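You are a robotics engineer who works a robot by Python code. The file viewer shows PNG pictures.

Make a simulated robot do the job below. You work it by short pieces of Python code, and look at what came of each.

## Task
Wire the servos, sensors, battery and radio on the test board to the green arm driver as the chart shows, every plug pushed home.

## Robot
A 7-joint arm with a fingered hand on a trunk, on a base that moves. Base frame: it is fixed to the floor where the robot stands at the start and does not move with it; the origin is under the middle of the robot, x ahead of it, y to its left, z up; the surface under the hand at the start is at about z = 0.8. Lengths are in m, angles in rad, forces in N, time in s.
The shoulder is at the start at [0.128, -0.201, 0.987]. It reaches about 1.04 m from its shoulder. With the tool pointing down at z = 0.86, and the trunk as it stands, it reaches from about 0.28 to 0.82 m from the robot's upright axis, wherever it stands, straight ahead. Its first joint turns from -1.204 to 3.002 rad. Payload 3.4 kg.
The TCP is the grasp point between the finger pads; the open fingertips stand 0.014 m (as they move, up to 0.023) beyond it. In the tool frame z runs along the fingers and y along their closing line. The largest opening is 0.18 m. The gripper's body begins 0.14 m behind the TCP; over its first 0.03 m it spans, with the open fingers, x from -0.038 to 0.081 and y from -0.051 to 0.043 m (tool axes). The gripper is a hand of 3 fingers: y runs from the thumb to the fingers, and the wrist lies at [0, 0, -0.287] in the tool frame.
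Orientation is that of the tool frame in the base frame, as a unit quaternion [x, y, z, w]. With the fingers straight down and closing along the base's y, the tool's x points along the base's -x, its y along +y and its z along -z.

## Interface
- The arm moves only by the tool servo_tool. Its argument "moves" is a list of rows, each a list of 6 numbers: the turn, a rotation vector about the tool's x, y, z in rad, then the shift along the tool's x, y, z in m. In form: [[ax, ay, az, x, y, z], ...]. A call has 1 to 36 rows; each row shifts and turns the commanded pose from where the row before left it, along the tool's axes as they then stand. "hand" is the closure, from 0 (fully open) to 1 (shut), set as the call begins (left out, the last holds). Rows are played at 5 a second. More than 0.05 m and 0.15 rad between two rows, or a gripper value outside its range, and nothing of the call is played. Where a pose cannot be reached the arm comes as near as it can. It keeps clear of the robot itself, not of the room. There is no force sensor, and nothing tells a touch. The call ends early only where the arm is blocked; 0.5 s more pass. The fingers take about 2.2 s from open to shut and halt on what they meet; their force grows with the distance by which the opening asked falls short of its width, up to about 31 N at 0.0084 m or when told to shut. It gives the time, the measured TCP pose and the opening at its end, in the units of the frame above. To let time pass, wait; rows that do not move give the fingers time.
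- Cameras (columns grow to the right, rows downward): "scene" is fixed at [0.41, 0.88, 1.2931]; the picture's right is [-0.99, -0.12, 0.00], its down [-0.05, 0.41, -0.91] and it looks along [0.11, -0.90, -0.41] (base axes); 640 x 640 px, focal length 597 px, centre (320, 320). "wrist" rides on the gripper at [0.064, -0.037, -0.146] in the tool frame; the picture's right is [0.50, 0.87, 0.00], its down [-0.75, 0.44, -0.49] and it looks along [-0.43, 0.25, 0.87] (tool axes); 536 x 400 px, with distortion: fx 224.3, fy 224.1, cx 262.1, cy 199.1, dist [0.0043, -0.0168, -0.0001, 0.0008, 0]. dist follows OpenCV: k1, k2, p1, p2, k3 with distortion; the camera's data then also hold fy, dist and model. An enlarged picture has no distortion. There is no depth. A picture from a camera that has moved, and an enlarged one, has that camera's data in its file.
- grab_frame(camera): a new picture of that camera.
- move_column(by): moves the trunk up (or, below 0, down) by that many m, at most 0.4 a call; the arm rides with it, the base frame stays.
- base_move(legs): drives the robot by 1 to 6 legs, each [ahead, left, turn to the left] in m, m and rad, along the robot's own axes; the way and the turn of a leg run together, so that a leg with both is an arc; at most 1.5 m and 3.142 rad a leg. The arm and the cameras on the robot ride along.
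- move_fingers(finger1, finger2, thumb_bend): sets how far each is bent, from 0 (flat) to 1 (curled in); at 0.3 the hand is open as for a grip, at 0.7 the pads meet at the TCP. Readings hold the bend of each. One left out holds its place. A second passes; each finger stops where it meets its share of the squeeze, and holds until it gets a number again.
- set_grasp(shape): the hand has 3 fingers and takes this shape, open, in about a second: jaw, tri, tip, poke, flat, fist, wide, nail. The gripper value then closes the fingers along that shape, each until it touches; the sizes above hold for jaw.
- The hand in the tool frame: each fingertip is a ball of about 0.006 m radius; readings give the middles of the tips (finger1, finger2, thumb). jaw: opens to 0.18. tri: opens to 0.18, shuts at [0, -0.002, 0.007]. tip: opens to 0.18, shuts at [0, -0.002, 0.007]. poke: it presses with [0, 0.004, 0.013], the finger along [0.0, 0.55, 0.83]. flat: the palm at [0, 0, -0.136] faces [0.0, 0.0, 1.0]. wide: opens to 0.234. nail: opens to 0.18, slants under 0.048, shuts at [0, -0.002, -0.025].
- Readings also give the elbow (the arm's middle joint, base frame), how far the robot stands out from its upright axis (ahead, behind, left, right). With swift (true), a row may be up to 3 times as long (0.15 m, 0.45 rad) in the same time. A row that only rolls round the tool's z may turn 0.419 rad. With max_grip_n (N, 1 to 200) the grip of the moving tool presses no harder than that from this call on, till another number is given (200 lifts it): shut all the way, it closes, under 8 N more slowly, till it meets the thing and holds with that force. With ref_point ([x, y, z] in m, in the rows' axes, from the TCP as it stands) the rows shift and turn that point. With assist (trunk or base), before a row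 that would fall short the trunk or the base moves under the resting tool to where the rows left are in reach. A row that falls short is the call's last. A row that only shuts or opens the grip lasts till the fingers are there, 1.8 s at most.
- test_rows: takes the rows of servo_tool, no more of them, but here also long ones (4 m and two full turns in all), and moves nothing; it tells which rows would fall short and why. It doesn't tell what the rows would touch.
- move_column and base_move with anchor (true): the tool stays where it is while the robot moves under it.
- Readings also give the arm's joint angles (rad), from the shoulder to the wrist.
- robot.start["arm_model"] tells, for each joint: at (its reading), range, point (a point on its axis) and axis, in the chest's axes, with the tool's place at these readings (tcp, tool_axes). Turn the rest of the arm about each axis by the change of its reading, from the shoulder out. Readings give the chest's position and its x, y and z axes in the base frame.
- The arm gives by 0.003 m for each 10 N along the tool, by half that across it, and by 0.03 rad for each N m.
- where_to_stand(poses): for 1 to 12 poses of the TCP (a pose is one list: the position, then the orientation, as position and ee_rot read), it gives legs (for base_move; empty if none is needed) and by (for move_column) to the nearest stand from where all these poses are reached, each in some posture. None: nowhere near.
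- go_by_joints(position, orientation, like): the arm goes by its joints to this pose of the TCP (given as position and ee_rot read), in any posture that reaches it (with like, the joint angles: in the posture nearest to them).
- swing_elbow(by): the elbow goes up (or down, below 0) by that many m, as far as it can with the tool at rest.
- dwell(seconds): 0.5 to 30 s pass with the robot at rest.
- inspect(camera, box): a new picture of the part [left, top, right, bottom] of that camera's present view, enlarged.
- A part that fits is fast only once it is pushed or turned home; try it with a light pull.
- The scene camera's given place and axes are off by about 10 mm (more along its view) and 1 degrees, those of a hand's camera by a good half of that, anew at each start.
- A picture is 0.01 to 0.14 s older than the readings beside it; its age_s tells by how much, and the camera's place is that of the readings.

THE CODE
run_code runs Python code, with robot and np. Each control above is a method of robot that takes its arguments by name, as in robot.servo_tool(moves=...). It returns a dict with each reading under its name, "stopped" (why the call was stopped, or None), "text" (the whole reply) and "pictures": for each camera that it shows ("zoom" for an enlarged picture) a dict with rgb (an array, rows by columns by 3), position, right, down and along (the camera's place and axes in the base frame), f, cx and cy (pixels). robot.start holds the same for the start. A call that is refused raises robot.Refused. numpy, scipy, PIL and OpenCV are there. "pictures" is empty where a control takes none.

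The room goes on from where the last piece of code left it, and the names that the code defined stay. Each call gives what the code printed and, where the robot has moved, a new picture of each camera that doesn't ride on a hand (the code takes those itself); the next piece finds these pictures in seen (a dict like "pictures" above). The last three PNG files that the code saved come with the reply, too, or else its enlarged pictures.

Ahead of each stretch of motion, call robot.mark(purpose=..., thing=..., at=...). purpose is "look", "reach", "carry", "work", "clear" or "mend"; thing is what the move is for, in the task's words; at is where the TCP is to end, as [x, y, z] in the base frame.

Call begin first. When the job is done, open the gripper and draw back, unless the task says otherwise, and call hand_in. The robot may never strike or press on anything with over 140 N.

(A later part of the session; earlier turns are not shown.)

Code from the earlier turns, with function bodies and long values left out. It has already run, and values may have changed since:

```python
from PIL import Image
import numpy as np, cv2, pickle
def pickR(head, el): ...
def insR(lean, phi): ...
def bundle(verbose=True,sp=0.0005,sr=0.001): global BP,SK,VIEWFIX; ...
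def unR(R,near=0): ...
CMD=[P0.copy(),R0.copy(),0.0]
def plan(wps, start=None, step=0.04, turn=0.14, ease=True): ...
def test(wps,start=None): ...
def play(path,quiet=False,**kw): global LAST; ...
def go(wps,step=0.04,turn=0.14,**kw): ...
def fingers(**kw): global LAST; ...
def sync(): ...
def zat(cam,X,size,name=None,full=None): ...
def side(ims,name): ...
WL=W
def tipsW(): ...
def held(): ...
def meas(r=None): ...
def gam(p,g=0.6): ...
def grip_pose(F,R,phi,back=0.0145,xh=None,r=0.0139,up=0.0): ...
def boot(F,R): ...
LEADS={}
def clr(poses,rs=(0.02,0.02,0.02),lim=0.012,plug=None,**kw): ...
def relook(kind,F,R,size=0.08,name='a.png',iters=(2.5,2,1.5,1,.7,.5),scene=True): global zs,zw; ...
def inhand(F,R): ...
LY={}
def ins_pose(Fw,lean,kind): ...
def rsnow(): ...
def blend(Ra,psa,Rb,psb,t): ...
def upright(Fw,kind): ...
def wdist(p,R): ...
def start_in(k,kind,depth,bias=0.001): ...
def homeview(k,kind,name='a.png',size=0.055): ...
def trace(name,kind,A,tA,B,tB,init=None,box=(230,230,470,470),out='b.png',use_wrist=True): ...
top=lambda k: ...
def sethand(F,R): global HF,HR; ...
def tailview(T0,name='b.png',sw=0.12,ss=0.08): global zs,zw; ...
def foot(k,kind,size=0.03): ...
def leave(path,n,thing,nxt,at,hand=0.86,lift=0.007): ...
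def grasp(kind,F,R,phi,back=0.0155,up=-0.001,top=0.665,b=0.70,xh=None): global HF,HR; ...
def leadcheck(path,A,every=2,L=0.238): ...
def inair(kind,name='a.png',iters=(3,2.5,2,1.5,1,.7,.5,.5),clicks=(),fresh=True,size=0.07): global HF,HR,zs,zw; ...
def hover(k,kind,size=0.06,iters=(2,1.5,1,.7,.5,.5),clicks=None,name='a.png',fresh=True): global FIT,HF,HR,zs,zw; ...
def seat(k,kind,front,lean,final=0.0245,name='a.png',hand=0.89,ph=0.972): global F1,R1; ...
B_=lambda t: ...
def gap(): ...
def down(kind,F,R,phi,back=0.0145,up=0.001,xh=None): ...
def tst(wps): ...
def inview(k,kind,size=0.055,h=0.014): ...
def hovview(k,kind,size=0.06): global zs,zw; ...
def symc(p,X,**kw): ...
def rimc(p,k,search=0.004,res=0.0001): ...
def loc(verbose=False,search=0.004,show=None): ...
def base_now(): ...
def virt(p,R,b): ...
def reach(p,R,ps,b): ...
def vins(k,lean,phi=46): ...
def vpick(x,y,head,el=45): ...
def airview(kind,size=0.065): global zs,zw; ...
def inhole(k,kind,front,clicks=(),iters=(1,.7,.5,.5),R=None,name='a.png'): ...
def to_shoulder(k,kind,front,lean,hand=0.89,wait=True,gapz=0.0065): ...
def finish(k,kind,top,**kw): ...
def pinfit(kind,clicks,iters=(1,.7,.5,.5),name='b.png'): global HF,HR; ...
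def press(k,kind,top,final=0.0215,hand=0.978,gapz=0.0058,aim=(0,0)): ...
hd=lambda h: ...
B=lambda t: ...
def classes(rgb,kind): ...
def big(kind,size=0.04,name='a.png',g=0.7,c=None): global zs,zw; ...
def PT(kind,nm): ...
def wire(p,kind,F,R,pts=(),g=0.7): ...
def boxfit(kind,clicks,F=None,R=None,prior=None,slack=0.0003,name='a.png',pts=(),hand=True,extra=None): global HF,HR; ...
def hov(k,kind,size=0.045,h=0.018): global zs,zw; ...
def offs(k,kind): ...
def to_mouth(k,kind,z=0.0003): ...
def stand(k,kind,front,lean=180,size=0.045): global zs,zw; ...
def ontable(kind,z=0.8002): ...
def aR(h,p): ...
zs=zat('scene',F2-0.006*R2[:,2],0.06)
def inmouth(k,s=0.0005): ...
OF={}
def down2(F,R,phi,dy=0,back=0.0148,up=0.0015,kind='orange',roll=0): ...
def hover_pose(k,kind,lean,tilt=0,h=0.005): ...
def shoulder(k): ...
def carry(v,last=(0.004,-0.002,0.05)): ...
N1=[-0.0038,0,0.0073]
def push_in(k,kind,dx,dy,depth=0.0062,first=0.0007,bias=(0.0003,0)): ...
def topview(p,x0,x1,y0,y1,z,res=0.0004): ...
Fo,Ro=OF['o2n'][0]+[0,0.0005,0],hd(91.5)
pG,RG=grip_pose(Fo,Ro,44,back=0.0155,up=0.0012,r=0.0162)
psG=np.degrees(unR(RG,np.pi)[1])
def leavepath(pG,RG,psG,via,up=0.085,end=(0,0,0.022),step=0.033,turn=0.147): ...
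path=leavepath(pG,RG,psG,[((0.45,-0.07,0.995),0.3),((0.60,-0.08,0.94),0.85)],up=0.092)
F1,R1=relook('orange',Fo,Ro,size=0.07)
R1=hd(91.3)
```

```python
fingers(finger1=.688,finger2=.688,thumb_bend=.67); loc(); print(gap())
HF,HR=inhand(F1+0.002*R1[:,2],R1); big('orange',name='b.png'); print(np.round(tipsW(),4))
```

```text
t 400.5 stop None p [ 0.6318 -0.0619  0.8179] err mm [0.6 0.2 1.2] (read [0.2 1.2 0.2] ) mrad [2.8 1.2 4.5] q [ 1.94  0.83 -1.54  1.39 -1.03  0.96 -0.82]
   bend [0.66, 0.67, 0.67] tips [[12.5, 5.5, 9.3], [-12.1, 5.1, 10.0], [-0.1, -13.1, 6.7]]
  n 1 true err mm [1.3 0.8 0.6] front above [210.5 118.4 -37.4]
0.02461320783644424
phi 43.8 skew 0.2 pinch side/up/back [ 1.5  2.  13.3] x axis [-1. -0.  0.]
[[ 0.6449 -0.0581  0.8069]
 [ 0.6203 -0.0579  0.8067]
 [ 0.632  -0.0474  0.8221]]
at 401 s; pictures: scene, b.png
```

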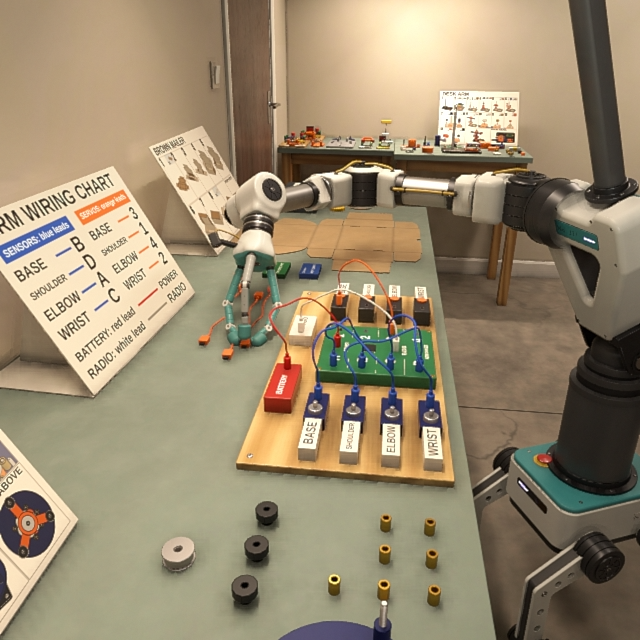

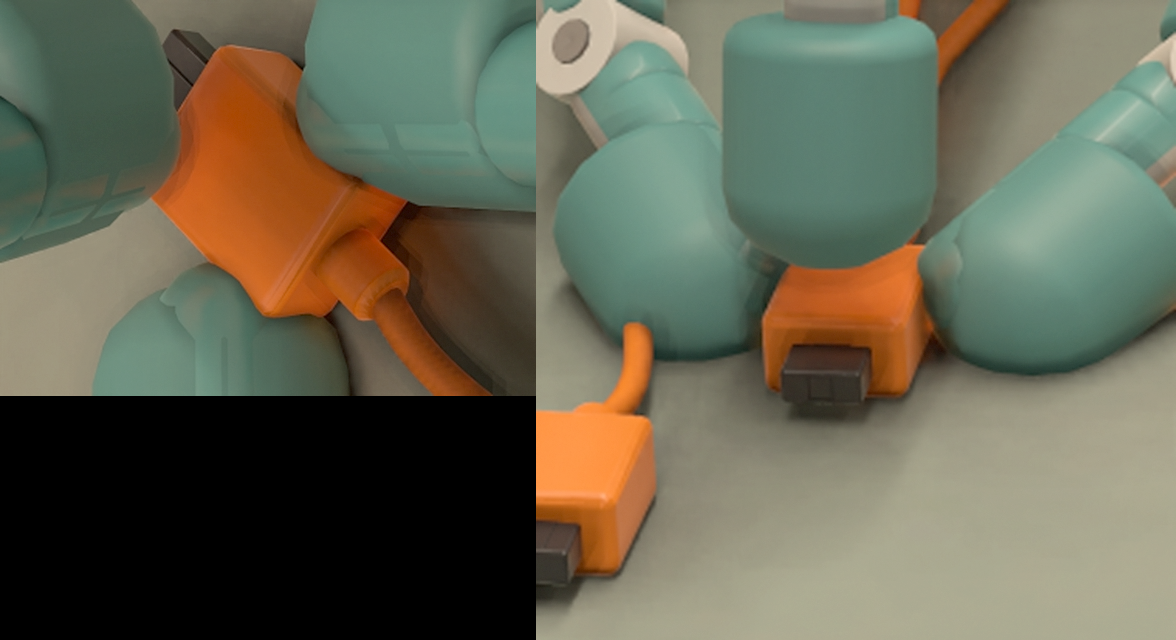

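```python
F6,R6=boxfit('orange',[('w','ft1',(220,46)),('w','fb1',(283,51)),('w','rt1',(358,178)),('w','rt2',(267,316)),('w','rb2',(325,314)),('w','B',(388,298)),('w',N1,(183,31)),('s','ft1',(226,316)),('s','ft2',(362,327)),('s','fb1',(231,388)),('s','fb2',(368,397)),('s',[0,0,0.0073],(285,387))],F=F1+0.002*R1[:,2],R=R1,prior=ontable('orange'))
LY.pop('o2n'); pI,RI=hover_pose('sSH','orange',180,2); psI=np.degrees(unR(RI,np.radians(270))[1]); print(pI,psI,clr([(pI-[0,0,0.008],RI)],rs=rsnow()))
sync(); c=CMD[0].copy(); Rc=CMD[1].copy(); pc=np.degrees(CMD[2])
wps=[(c+[-0.002,-0.002,0.025],Rc,pc),(np.array([0.598,-0.105,0.895]),pickR(102,54),192),(np.array([0.525,-0.175,0.945]),pickR(130,72),220),(np.array([0.455,-0.195,0.945]),pickR(155,100),245),(pI+[0.004,-0.006,0.042],*blend(pickR(155,100),np.radians(245),RI,np.radians(psI),0.85)),(pI+[0,0,0.018],RI,psI)]
path=plan(wps,step=0.025,turn=0.12); print(len(path),test(wps+[(pI,RI,psI)]),clr(path[1:],rs=rsnow(),plug='orange',lim=0.02))
T=np.array([0.63,-0.307,0.8045]); print([round(float(np.linalg.norm(boot(p[0]+p[1]@HF,p[1]@HR)[0]-T)),3) for p in path])
```

```text
res mm [0.3 0.2 0.2 0.4 0.3 0.4 0.3 0.4 0.3 0.3 0.3 0.4] off [-0.6 -0.3  0.3] F [ 0.6323 -0.0425  0.8047] head 91.3 pitch 0.6 x [-0.999 -0.023 -0.024]
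phi 43.3 skew 0.2 pinch side/up/back [ 0.2  1.8 15.4] x axis [-1.    0.02  0.02]
roll -1.6
[ 0.4103 -0.1609  0.8747] 267.3648981539988 {'servo': (5.0, 'f2.0', 0)}
22 (6, 'every row is in reach') {'lead o1': (19.0, 'f0.1', 18)}
[0.239, 0.236, 0.227, 0.217, 0.209, 0.204, 0.201, 0.201, 0.203, 0.206, 0.21, 0.215, 0.221, 0.227, 0.235, 0.243, 0.251, 0.258, 0.265, 0.27, 0.272, 0.27]
at 401 s; pictures: scene, a.png
```

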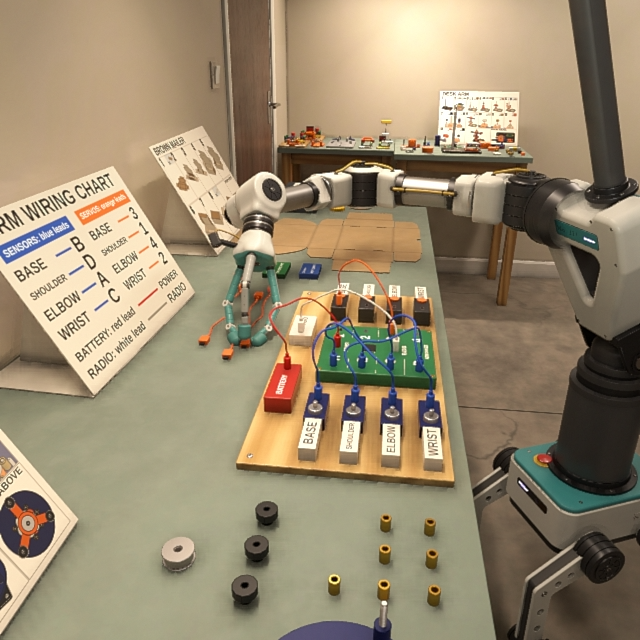

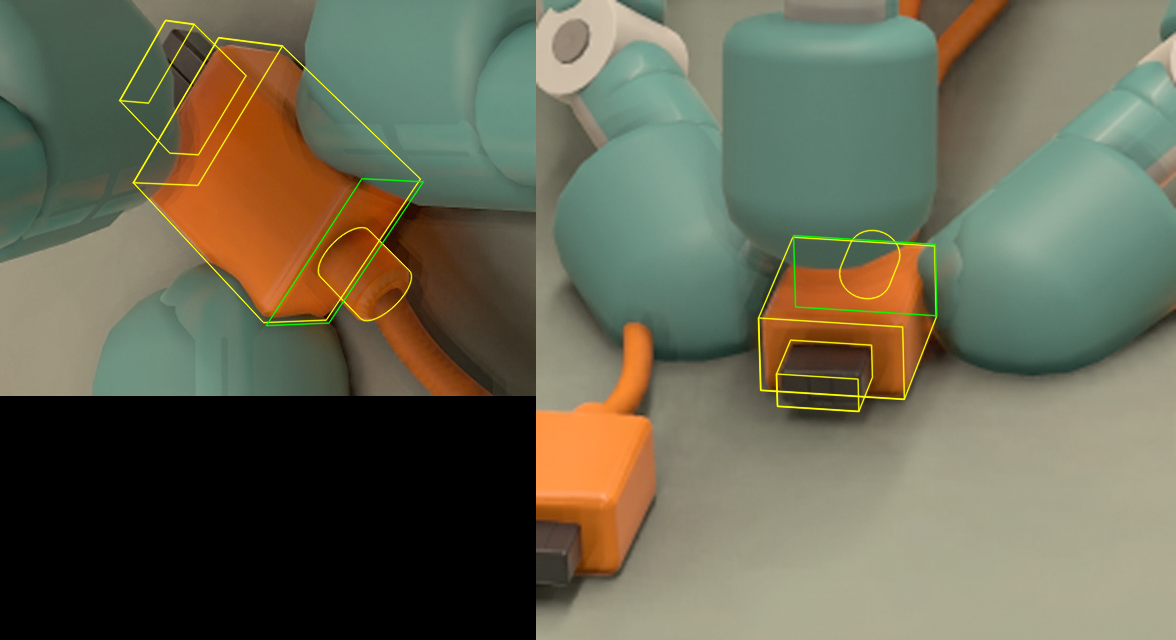

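```python
def drag(path,T):
    T=np.array(T,float); out=[]
    for p in path:
        B,tB=boot(p[0]+p[1]@HF,p[1]@HR); d=T-B; ang=np.arccos(np.clip(tB@d/np.linalg.norm(d),-1,1)); Lm=0.235-0.0062*ang**2
        hz=np.sqrt(max(Lm**2-(B[2]-T[2])**2,1e-6)); r=np.linalg.norm(d[:2])
        if r>hz: T[:2]=B[:2]+d[:2]/r*hz
        out.append(np.r_[T[:2],np.linalg.norm(T-B)].round(3).tolist())
    return out
wps=[(c+[-0.001,0.0,0.028],Rc,pc),(np.array([0.618,-0.062,0.935]),pickR(96,42),186),(np.array([0.55,-0.125,0.975]),pickR(122,58),212),(np.array([0.466,-0.183,0.958]),pickR(152,92),242),(pI+[0.005,-0.006,0.044],*blend(pickR(152,92),np.radians(242),RI,np.radians(psI),0.85)),(pI+[0,0,0.018],RI,psI)]
path=plan(wps,step=0.025,turn=0.12); print(len(path),test(wps+[(pI,RI,psI)]),clr(path[1:],rs=rsnow(),plug='orange',lim=0.02)); print(drag(path,T)[::2],drag(path,T)[-1])
```

```text
24 (7, 'every row is in reach') {'lead o1': (18.1, 'f0.1', 20)}
[[0.63, -0.303, 0.235], [0.63, -0.294, 0.235], [0.629, -0.273, 0.234], [0.629, -0.266, 0.23], [0.629, -0.266, 0.223], [0.629, -0.266, 0.218], [0.629, -0.266, 0.217], [0.629, -0.266, 0.22], [0.617, -0.26, 0.219], [0.601, -0.252, 0.216], [0.588, -0.246, 0.212], [0.584, -0.244, 0.207]] [0.584, -0.244, 0.204]
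at 401 s; pictures: scene
```

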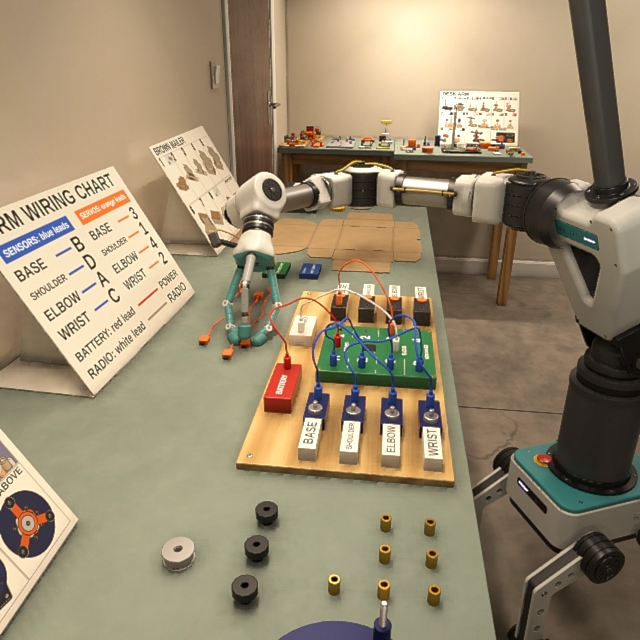

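```python
wps=[(c+[-0.001,0.0,0.028],Rc,pc),(np.array([0.619,-0.058,0.945]),pickR(96,42),186),(np.array([0.552,-0.122,0.975]),pickR(122,56),212),(np.array([0.47,-0.182,0.948]),pickR(152,90),242),(pI+[0.008,-0.006,0.036],*blend(pickR(152,90),np.radians(242),RI,np.radians(psI),0.82)),(pI+[0,0,0.014],RI,psI)]
path=plan(wps,step=0.025,turn=0.12); print(len(path),clr(path[1:],rs=rsnow(),plug='orange',lim=0.02),drag(path,T)[-1])
robot.mark(purpose='carry',thing='orange lead to the SHOULDER servo',at=pI.tolist())
play(path[:3],quiet=True); print(gap())
if gap()>0.0215:
    play(path[3:]); airview('orange'); big('orange',name='b.png')
```

```text
25 {'lead o1': (12.8, 'f0.1', 20), 'servo': (19.0, 'tip', 23)} [0.595, -0.242, 0.211]
0.025108166002318844
t 406.6 stop None p [ 0.4093 -0.1605  0.8911] err mm [-1.1  0.4  2.4] (read [-1.3  1.1  0.4] ) mrad [ 2.9  1.1 -0.3] q [ 2.56  0.42 -1.65  2.19 -1.62  1.8  -1.02]
   bend [0.66, 0.67, 0.67] tips [[13.0, 5.5, 9.5], [-12.1, 5.1, 10.0], [-0.1, -13.1, 6.7]]
  n 4 true err mm [-1.1  0.4  2.4] front above [-0.8  0.5 29.3]
gap 25.1
at 407 s; pictures: scene, a.png, b.png
```

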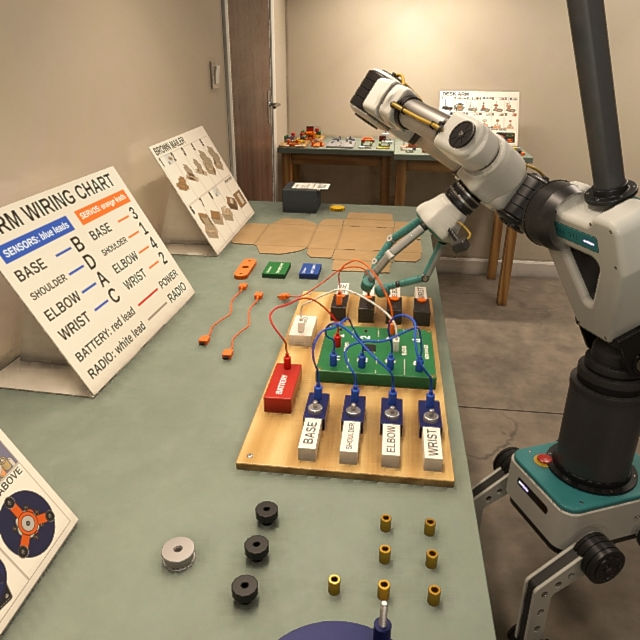

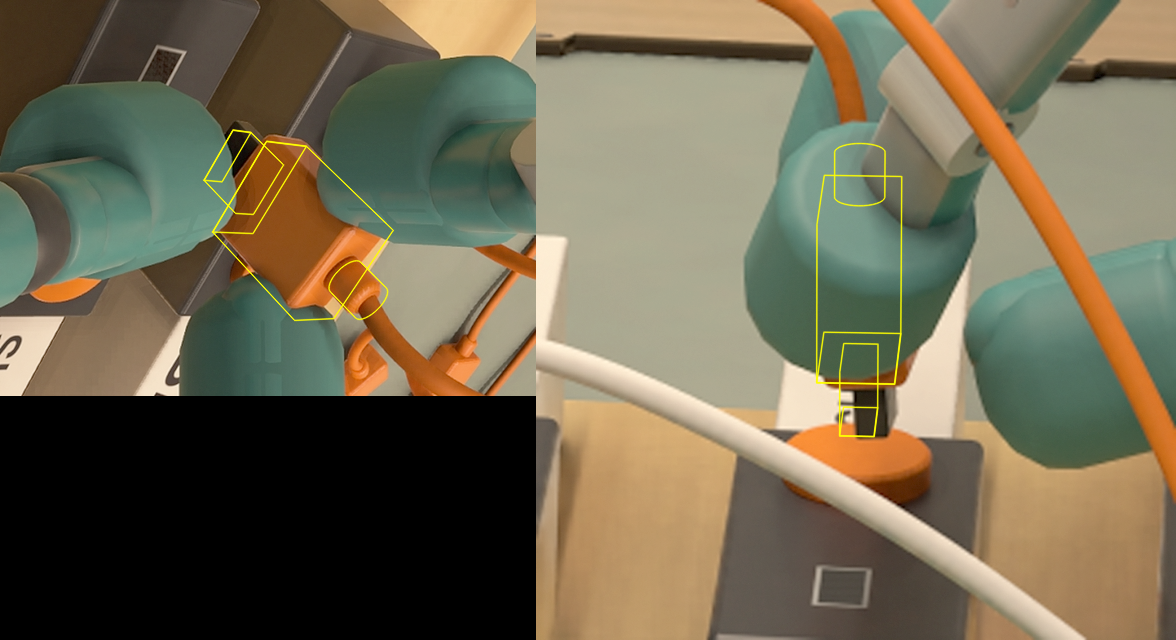

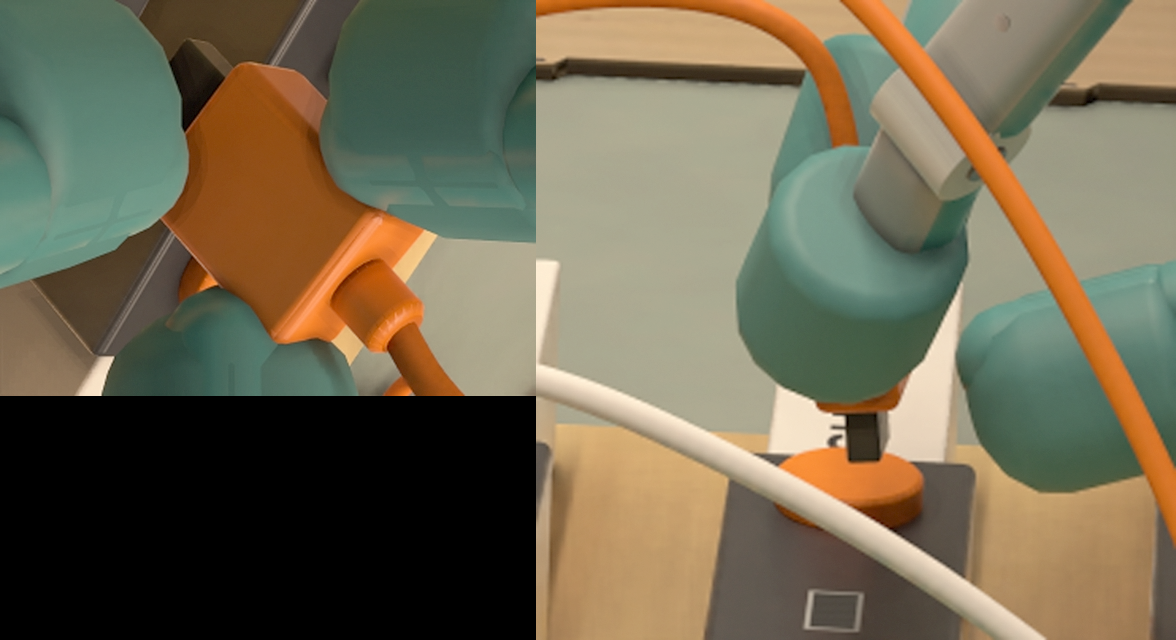

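```python
F6,R6=boxfit('orange',[('w','ft1',(240,62)),('w','fb1',(297,69)),('w','rt1',(376,212)),('w','rt2',(277,342)),('w','rb2',(333,338)),('w','B',(404,331)),('w',N1,(198,40)),('s',N1,(328,461)),('s','ft1',(360,409)),('s','fb1',(283,411)),('s',[0,0,-0.028],(309,146))],name='c.png')
offs('sSH','orange'); sync(); pI,RI=hover_pose('sSH','orange',180,2); print(clr([(pI-[0,0,0.008],RI)],rs=rsnow()))
go([(pI,RI)],step=0.008); loc(); hov('sSH','orange')
```

```text
res mm [0.2 0.4 0.5 0.6 0.4 0.4 0.3 0.2 0.4 0.3 1.7] off [ 0.1 -0.1  0.5] F [ 0.4196 -0.1592  0.8708] head 139.2 pitch 82.6 x [-0.026 -0.996 -0.082]
phi 47.0 skew 4.6 pinch side/up/back [-0.1  1.6 16.2] x axis [-1.   -0.04  0.08]
roll -6.0
tip [-2.8  2.9 20.6] top leans [ 5.6 -4.8] yaw -0.1
{'servo': (4.6, 'f2.0', 0)}
t 408.4 stop None p [ 0.4097 -0.1615  0.8728] err mm [-0.6 -0.4 -2.1] (read [-0.7  1.4 -1.9] ) mrad [-4.8  0.9 -0.5] q [ 2.59  0.32 -1.77  2.19 -1.64  1.78 -0.98]
   bend [0.66, 0.67, 0.67] tips [[13.0, 5.5, 9.5], [-12.1, 5.1, 10.0], [-0.1, -13.1, 6.7]]
  n 4 true err mm [-0.9  0.7 -2.7] front above [-0.6  0.6 10.2]
tip [-0.9  0.6  2.3] top leans [2.1 0.2] yaw 0.1
at 408 s; pictures: scene, c.png, a.png, b.png
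```

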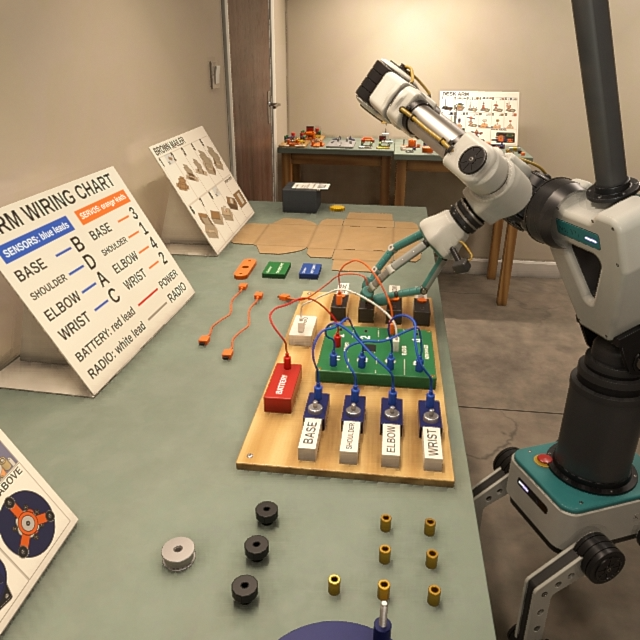

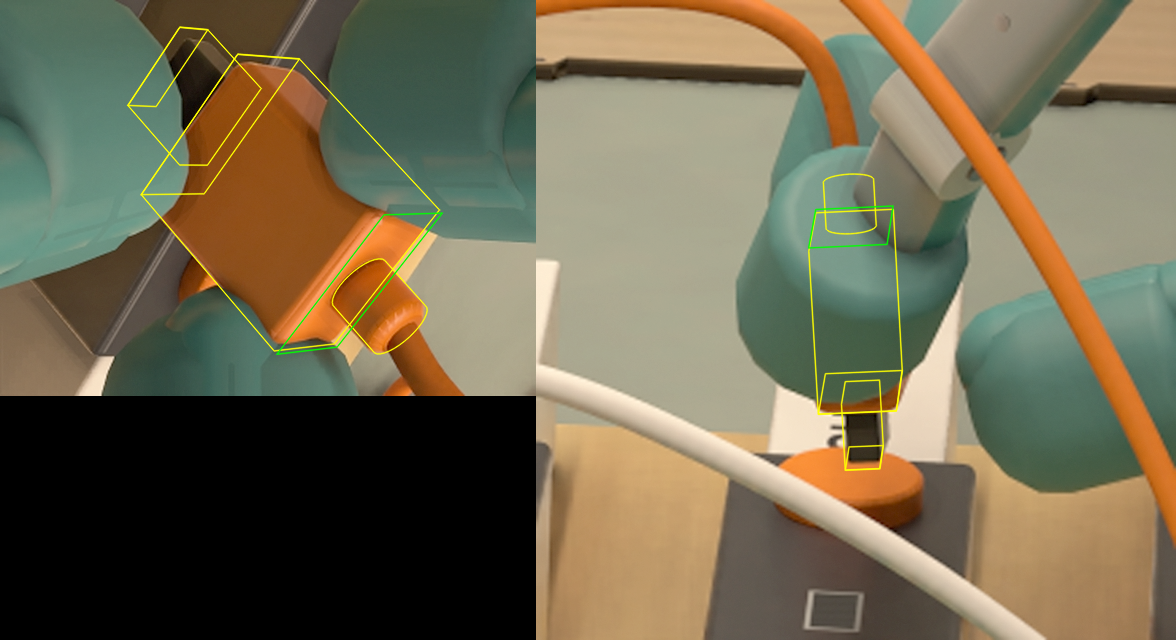

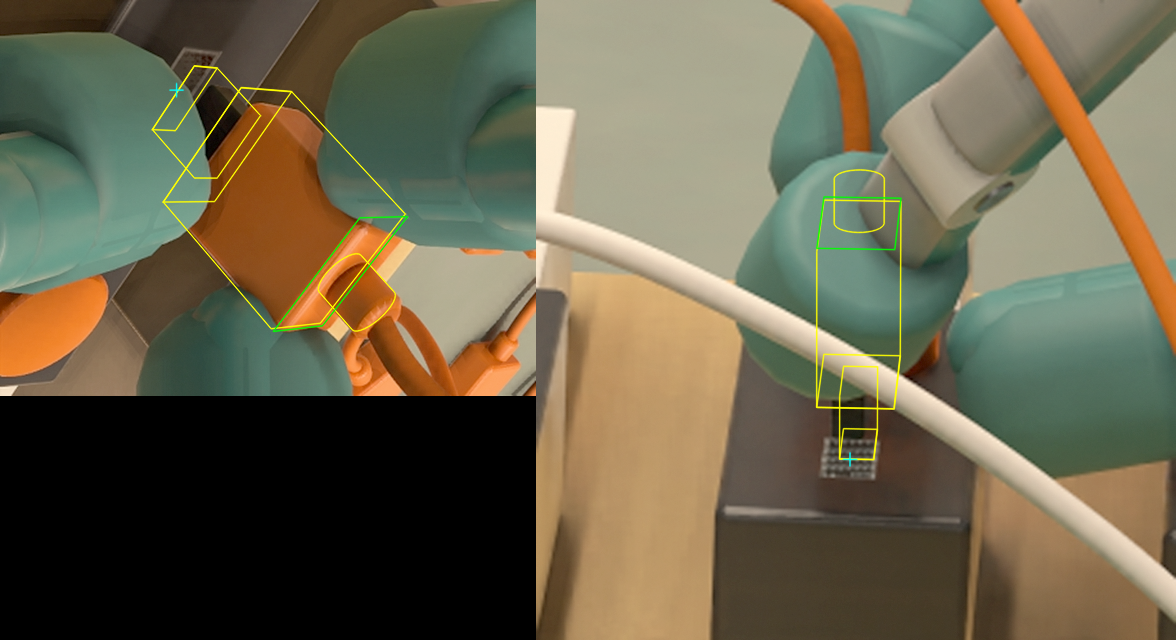

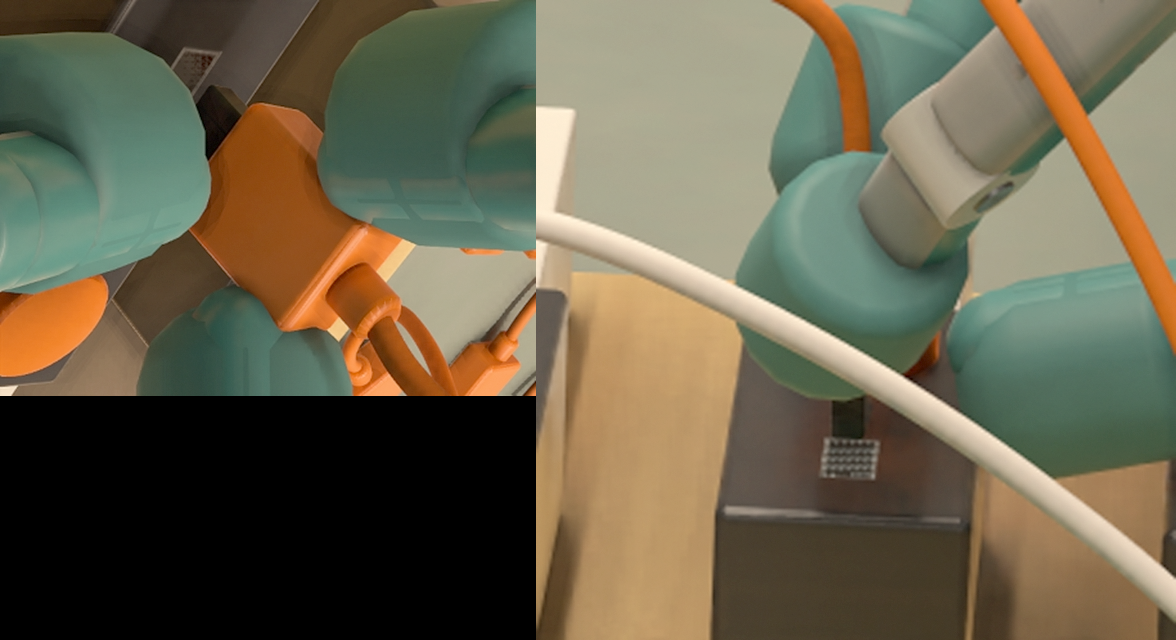

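```python
loc(verbose=True)
c_=SK['sSH']+[0,0,0.018]; zw=zat('wrist',c_,0.045*1.25,full=WL)
F6,R6=boxfit('orange',[('w','ft1',(252,103)),('w','fb1',(299,109)),('w','rt1',(363,222)),('w','rt2',(282,331)),('w','rb2',(329,329)),('w','B',(386,320)),('w',N1,(219,87)),('s',N1,(312,438)),('s',N1,(312,438)),('s',[0,0,-0.028],(321,152))],name='c.png')
offs('sSH','orange'); side([gam(p,0.7)['rgb'] for p in (zw,zs)],'b.png')
```

```text
{'sSH': (np.float64(0.19), np.float64(-0.0), np.float64(6.1)), 'sEL': (np.float64(0.91), np.float64(0.9), np.float64(0.0)), 'sWR': (np.float64(0.97), np.float64(1.0), np.float64(0.0)), '1': (np.float64(0.99), np.float64(0.66), np.float64(0.0)), '2': (np.float64(0.99), np.float64(0.64), np.float64(0.0))}
fix [ 0.  -0.8 -0.4  2.2  0.1 -1. ] {'sEL': 0.06, 'sWR': 0.04, '1': 0.07, '2': 0.05}
  n 4 true err mm [-0.9  0.7 -2.7] front above [-0.6  0.6 10.2]
res mm [0.2 0.2 0.3 0.4 0.2 0.5 0.4 0.2 0.2 0.3] off [-0.  -0.1  0.1] F [ 0.422  -0.1614  0.8538] head -106.6 pitch 88.1 x [-0.035 -0.999  0.03 ]
phi 45.3 skew 3.3 pinch side/up/back [ 0.1  2.1 15. ] x axis [-1.   -0.03  0.05]
roll -4.1
tip [ 0.3 -0.2  3.4] top leans [0.5 1.7] yaw -0.7
at 408 s; pictures: c.png, b.png
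```

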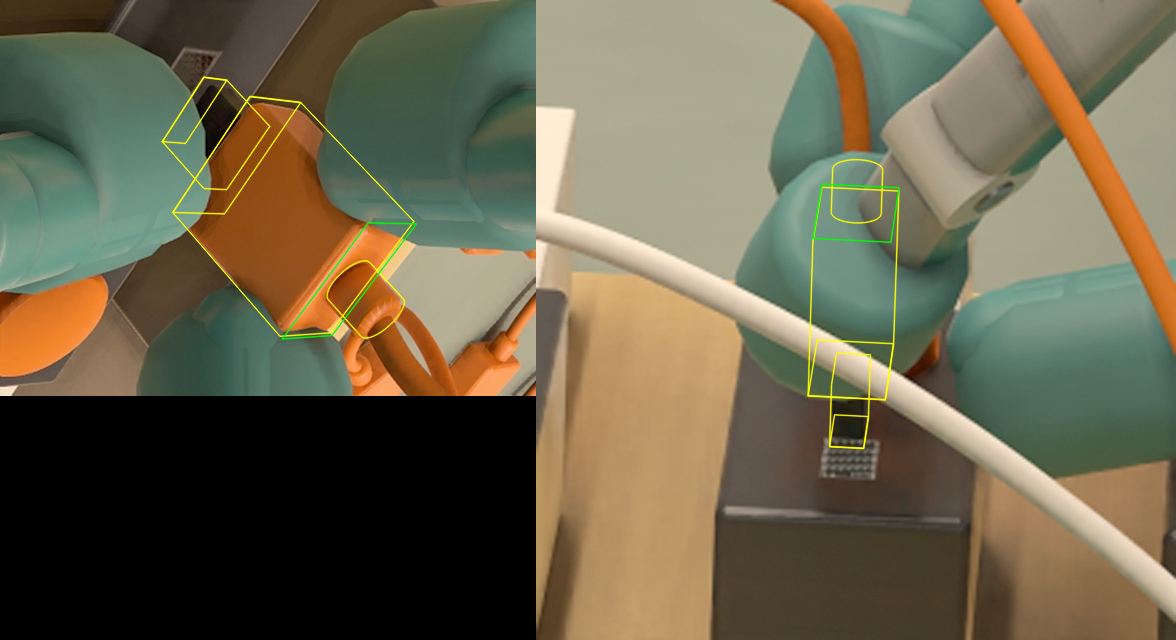

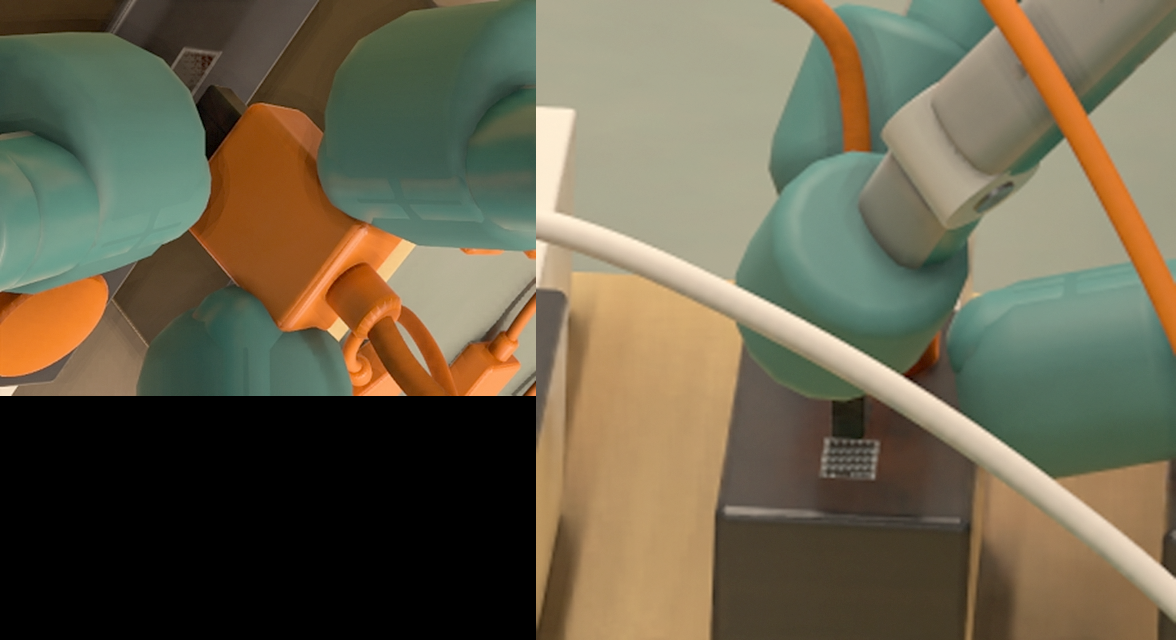

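```python
robot.mark(purpose='work',thing='orange plug into the SHOULDER servo',at=(SK['sSH']+[0,0,0.033]).tolist())
to_mouth('sSH','orange',z=-0.0002)
```

```text
t 409.2 stop None p [ 0.4096 -0.1612  0.8687] err mm [ 0.4 -1.   0.2] (read [ 2.  -1.   0.3] ) mrad [-0.3 -2.9 -2. ] q [ 2.58  0.31 -1.77  2.19 -1.65  1.78 -0.97]
   bend [0.66, 0.67, 0.67] tips [[13.0, 5.5, 9.5], [-12.1, 5.1, 10.0], [-0.1, -13.1, 6.7]]
  n 4 true err mm [ 0.4 -0.6 -0.2] front above [ 0.5 -0.3  7.6]
tip [ 0.4 -0.6 -0.4] top leans [0.5 1.7] yaw -0.7
at 410 s; pictures: scene, a.png, b.png
```

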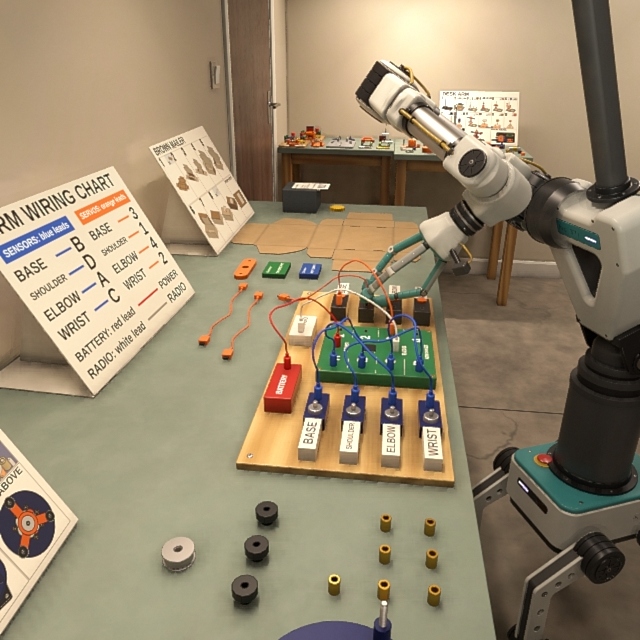

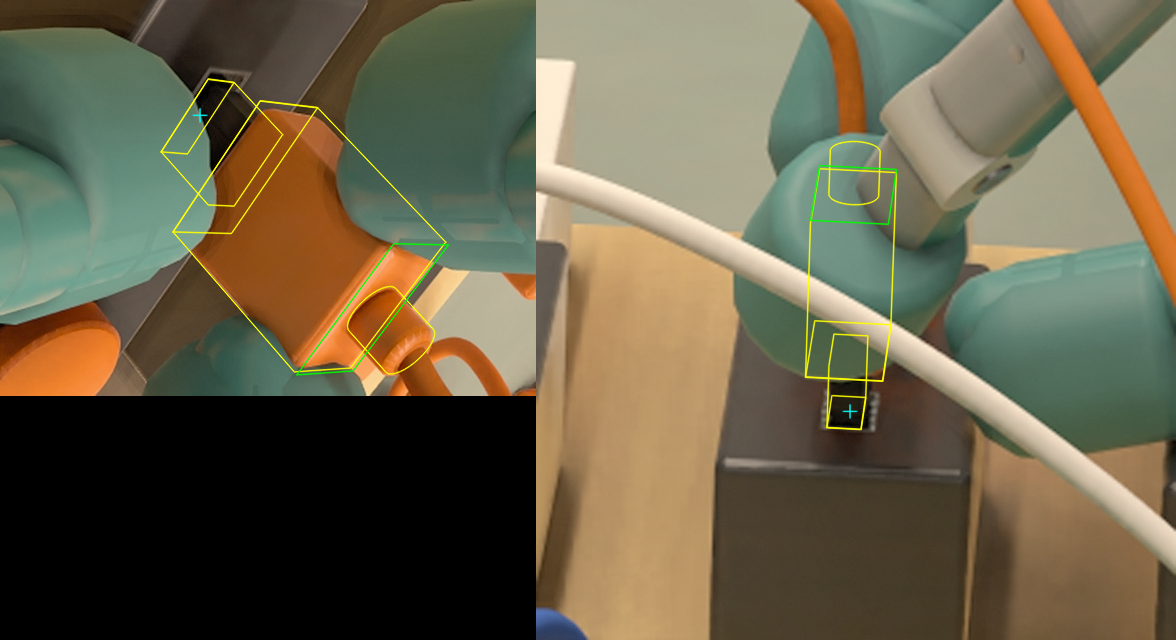

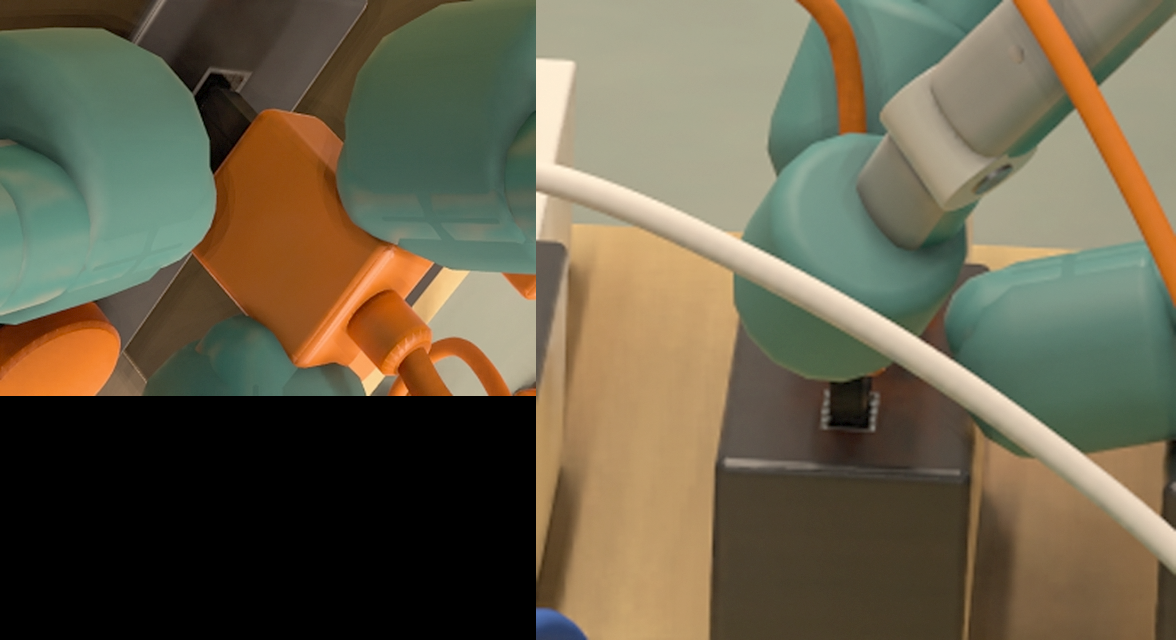

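```python
push_in('sSH','orange',-0.0001,0.0004,depth=0.0058,first=0.0005,bias=(0.0002,0))
```

```text
t 410.6 stop None p [ 0.4096 -0.1609  0.8663] err mm [ 0.3 -1.1  3.6] (read [ 1.4 -1.7  1.6] ) mrad [-0.2 -4.1  0.3] q [ 2.57  0.31 -1.78  2.19 -1.66  1.78 -0.96]
   bend [0.66, 0.66, 0.67] tips [[12.5, 8.5, 10.1], [-11.7, 6.3, 9.4], [-0.1, -13.1, 6.7]]
  n 4 true err mm [ 0.3 -0.8  1.8] front above [ 0.5 -0.2  3.9]
tip [ 0.5 -0.4 -4.1] top leans [0.4 1.7] yaw -0.7
0.024309874536903725
at 411 s; pictures: scene, a.png, b.png
```

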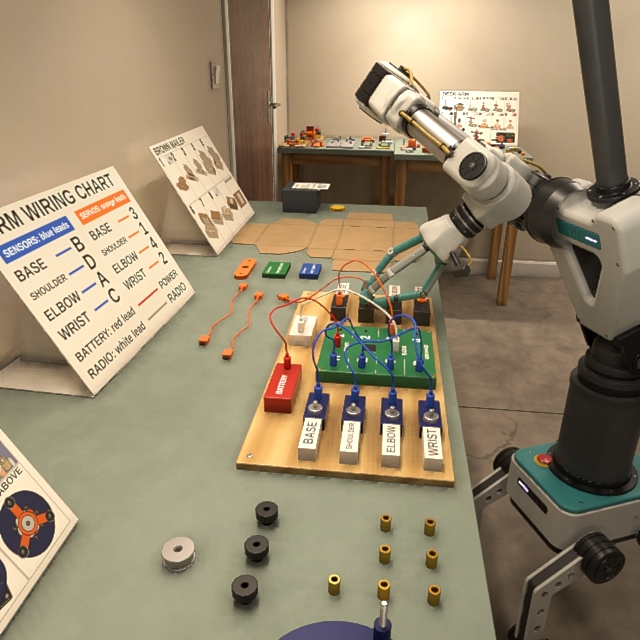

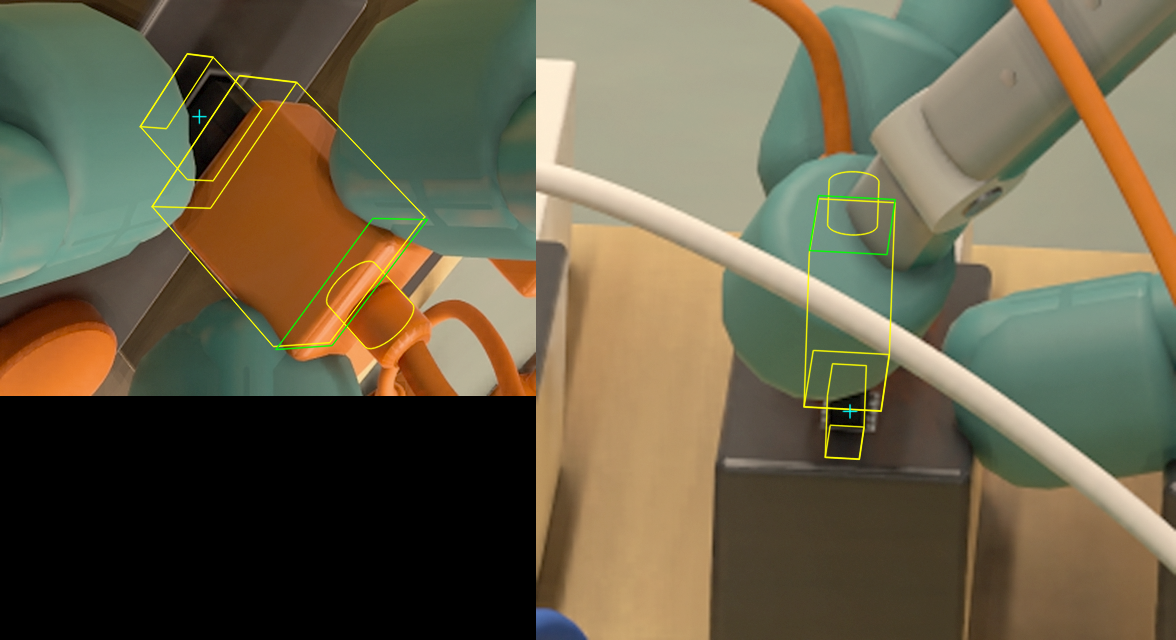

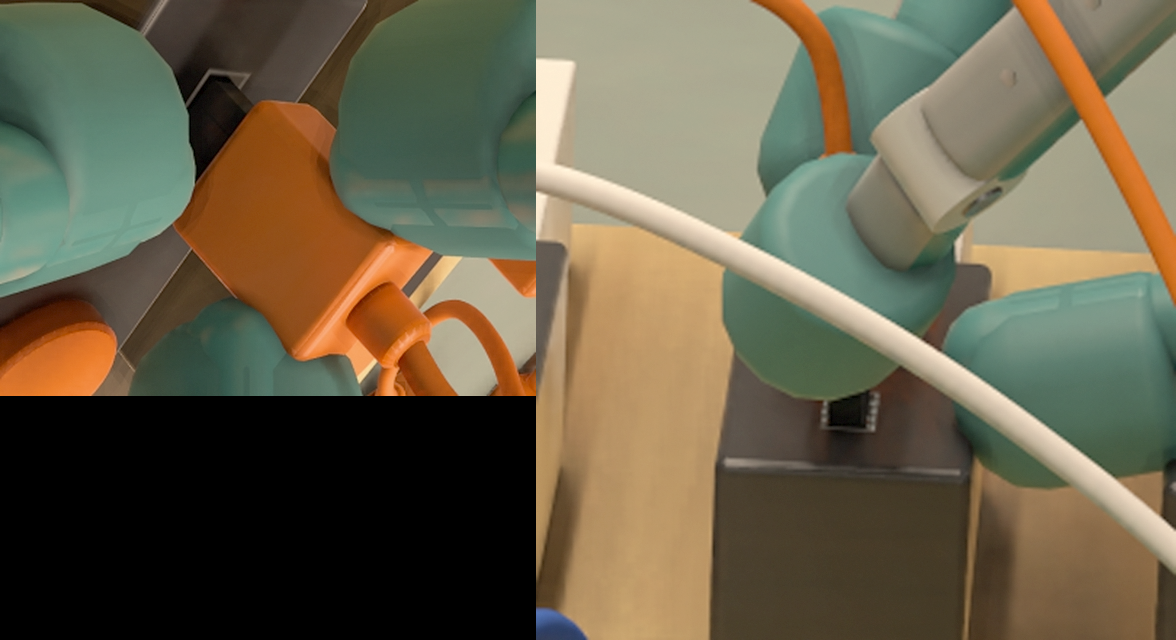

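```python
Fs=SK['sSH']+[0,0,0.0055]
F6,R6=boxfit('orange',[('w','ft1',(256,101)),('w','fb1',(314,105)),('w','ft2',(174,226)),('w','rt1',(392,237)),('w','rt2',(297,359)),('w','rb2',(348,354)),('w','B',(410,347)),('s','B',(302,158))],F=Fs,R=held()[1],prior=inmouth('sSH',0.0004),name='c.png')
offs('sSH','orange'); print((F6-SK['sSH'])*1e3, np.round((tipsW()-F6)@R6*1e3,1))
for lean in (180,165,150,135,120,110):
    Rv=insR(lean,0); print(lean,clr([(SK['sSH']+[0,0,0.04],Rv)],rs=(0.0185,)*3,lim=0.02),clr([(SK['sSH']+[0,0,0.032],Rv)],rs=(0.008,)*3,lim=0.02))
```

```text
res mm [0.3 0.6 0.3 0.4 0.5 0.2 0.2 0.3] off [ 0.3 -0.1  0.2] F [ 0.4224 -0.1617  0.8486] head -166.2 pitch 86.5 x [-0.027 -0.999  0.016]
phi 48.3 skew 4.0 pinch side/up/back [ 0.4  1.6 14.1] x axis [-1.   -0.03  0.07]
roll -5.1
tip [ 0.3 -0.3 -1.8] top leans [3.3 0.8] yaw -0.2
[ 0.6797 -0.1549  6.1224] [[-12.6   0.2 -13.9]
 [ 11.6   2.8 -14.5]
 [  0.5  17.4  -1. ]]
180 {'lead o1': (-0.3, 'f0.1', 0)} {'servo': (18.8, 'f0.0', 0), 'horn': (19.3, 'f1.0', 0), 'lead o1': (-5.2, 'f0.2', 0)}
165 {'lead o1': (-0.4, 'f0.1', 0)} {'servo': (18.8, 'f0.0', 0), 'horn': (18.8, 'f1.0', 0), 'lead o1': (-3.7, 'f0.1', 0)}
150 {'lead o1': (-2.4, 'f0.1', 0)} {'servo': (18.8, 'f0.0', 0), 'horn': (18.6, 'f1.0', 0), 'lead o1': (-5.5, 'f0.1', 0)}
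135 {'lead o1': (-7.5, 'f0.1', 0)} {'servo': (18.8, 'f0.0', 0), 'horn': (18.7, 'f1.0', 0), 'lead o1': (-5.7, 'f0.1', 0)}
120 {'lead o1': (-2.5, 'f0.1', 0)} {'servo': (18.8, 'f0.0', 0), 'horn': (19.1, 'f1.0', 0), 'lead o1': (1.1, 'f0.1', 0)}
110 {'lead o1': (3.0, 'f0.1', 0)} {'servo': (18.8, 'f0.0', 0), 'horn': (19.6, 'f1.0', 0), 'lead o1': (7.0, 'f0.1', 0)}
at 411 s; pictures: c.png
```

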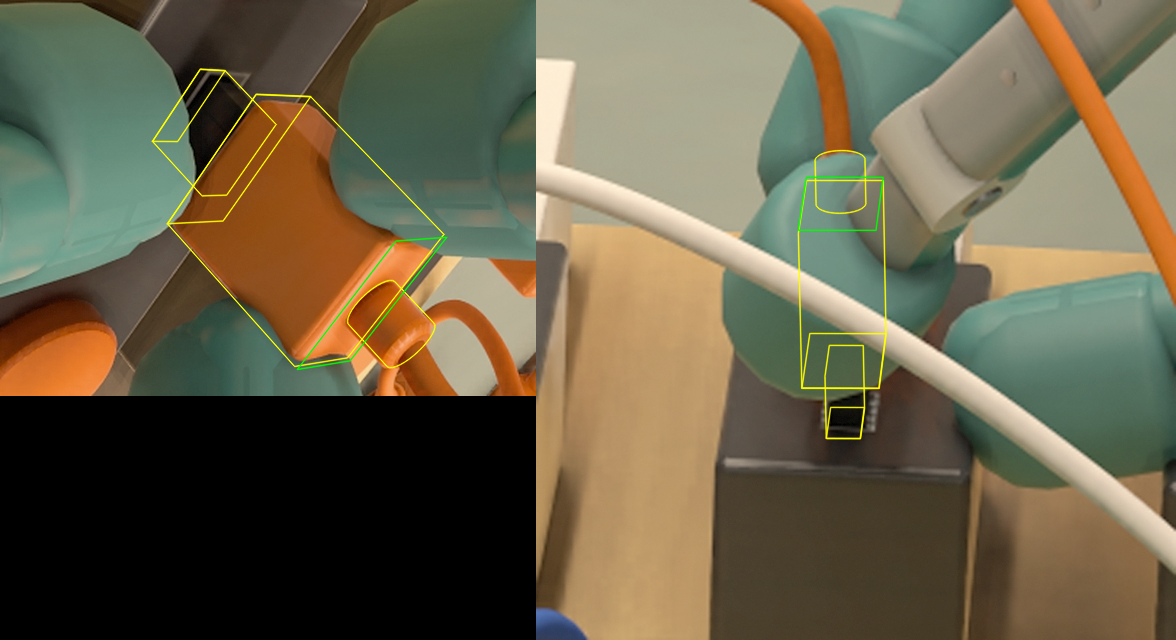

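```python
to_shoulder('sSH','orange',0.0068,180,hand=0.865); loc(); Fs,Rs=stand('sSH','orange',0.006,180)
```

```text
t 412.9 stop None p [ 0.4225 -0.1625  0.8835] err mm [ 0.9 -0.9  0.8] (read [ 1.5 -0.5  2.4] ) mrad [ 4.9 -1.4 -2.5] q [ 2.38  0.65 -1.64  1.77 -1.2   1.69 -1.61]
   bend [0.65, 0.65, 0.65] tips [[15.9, 9.7, 7.1], [-16.3, 9.1, 7.5], [-0.3, -19.2, 6.6]]
  n 2 true err mm [ 0.6 -0.4  0. ] front above [-1.4  0.6 20. ]
at 413 s; pictures: scene, a.png, b.png
```

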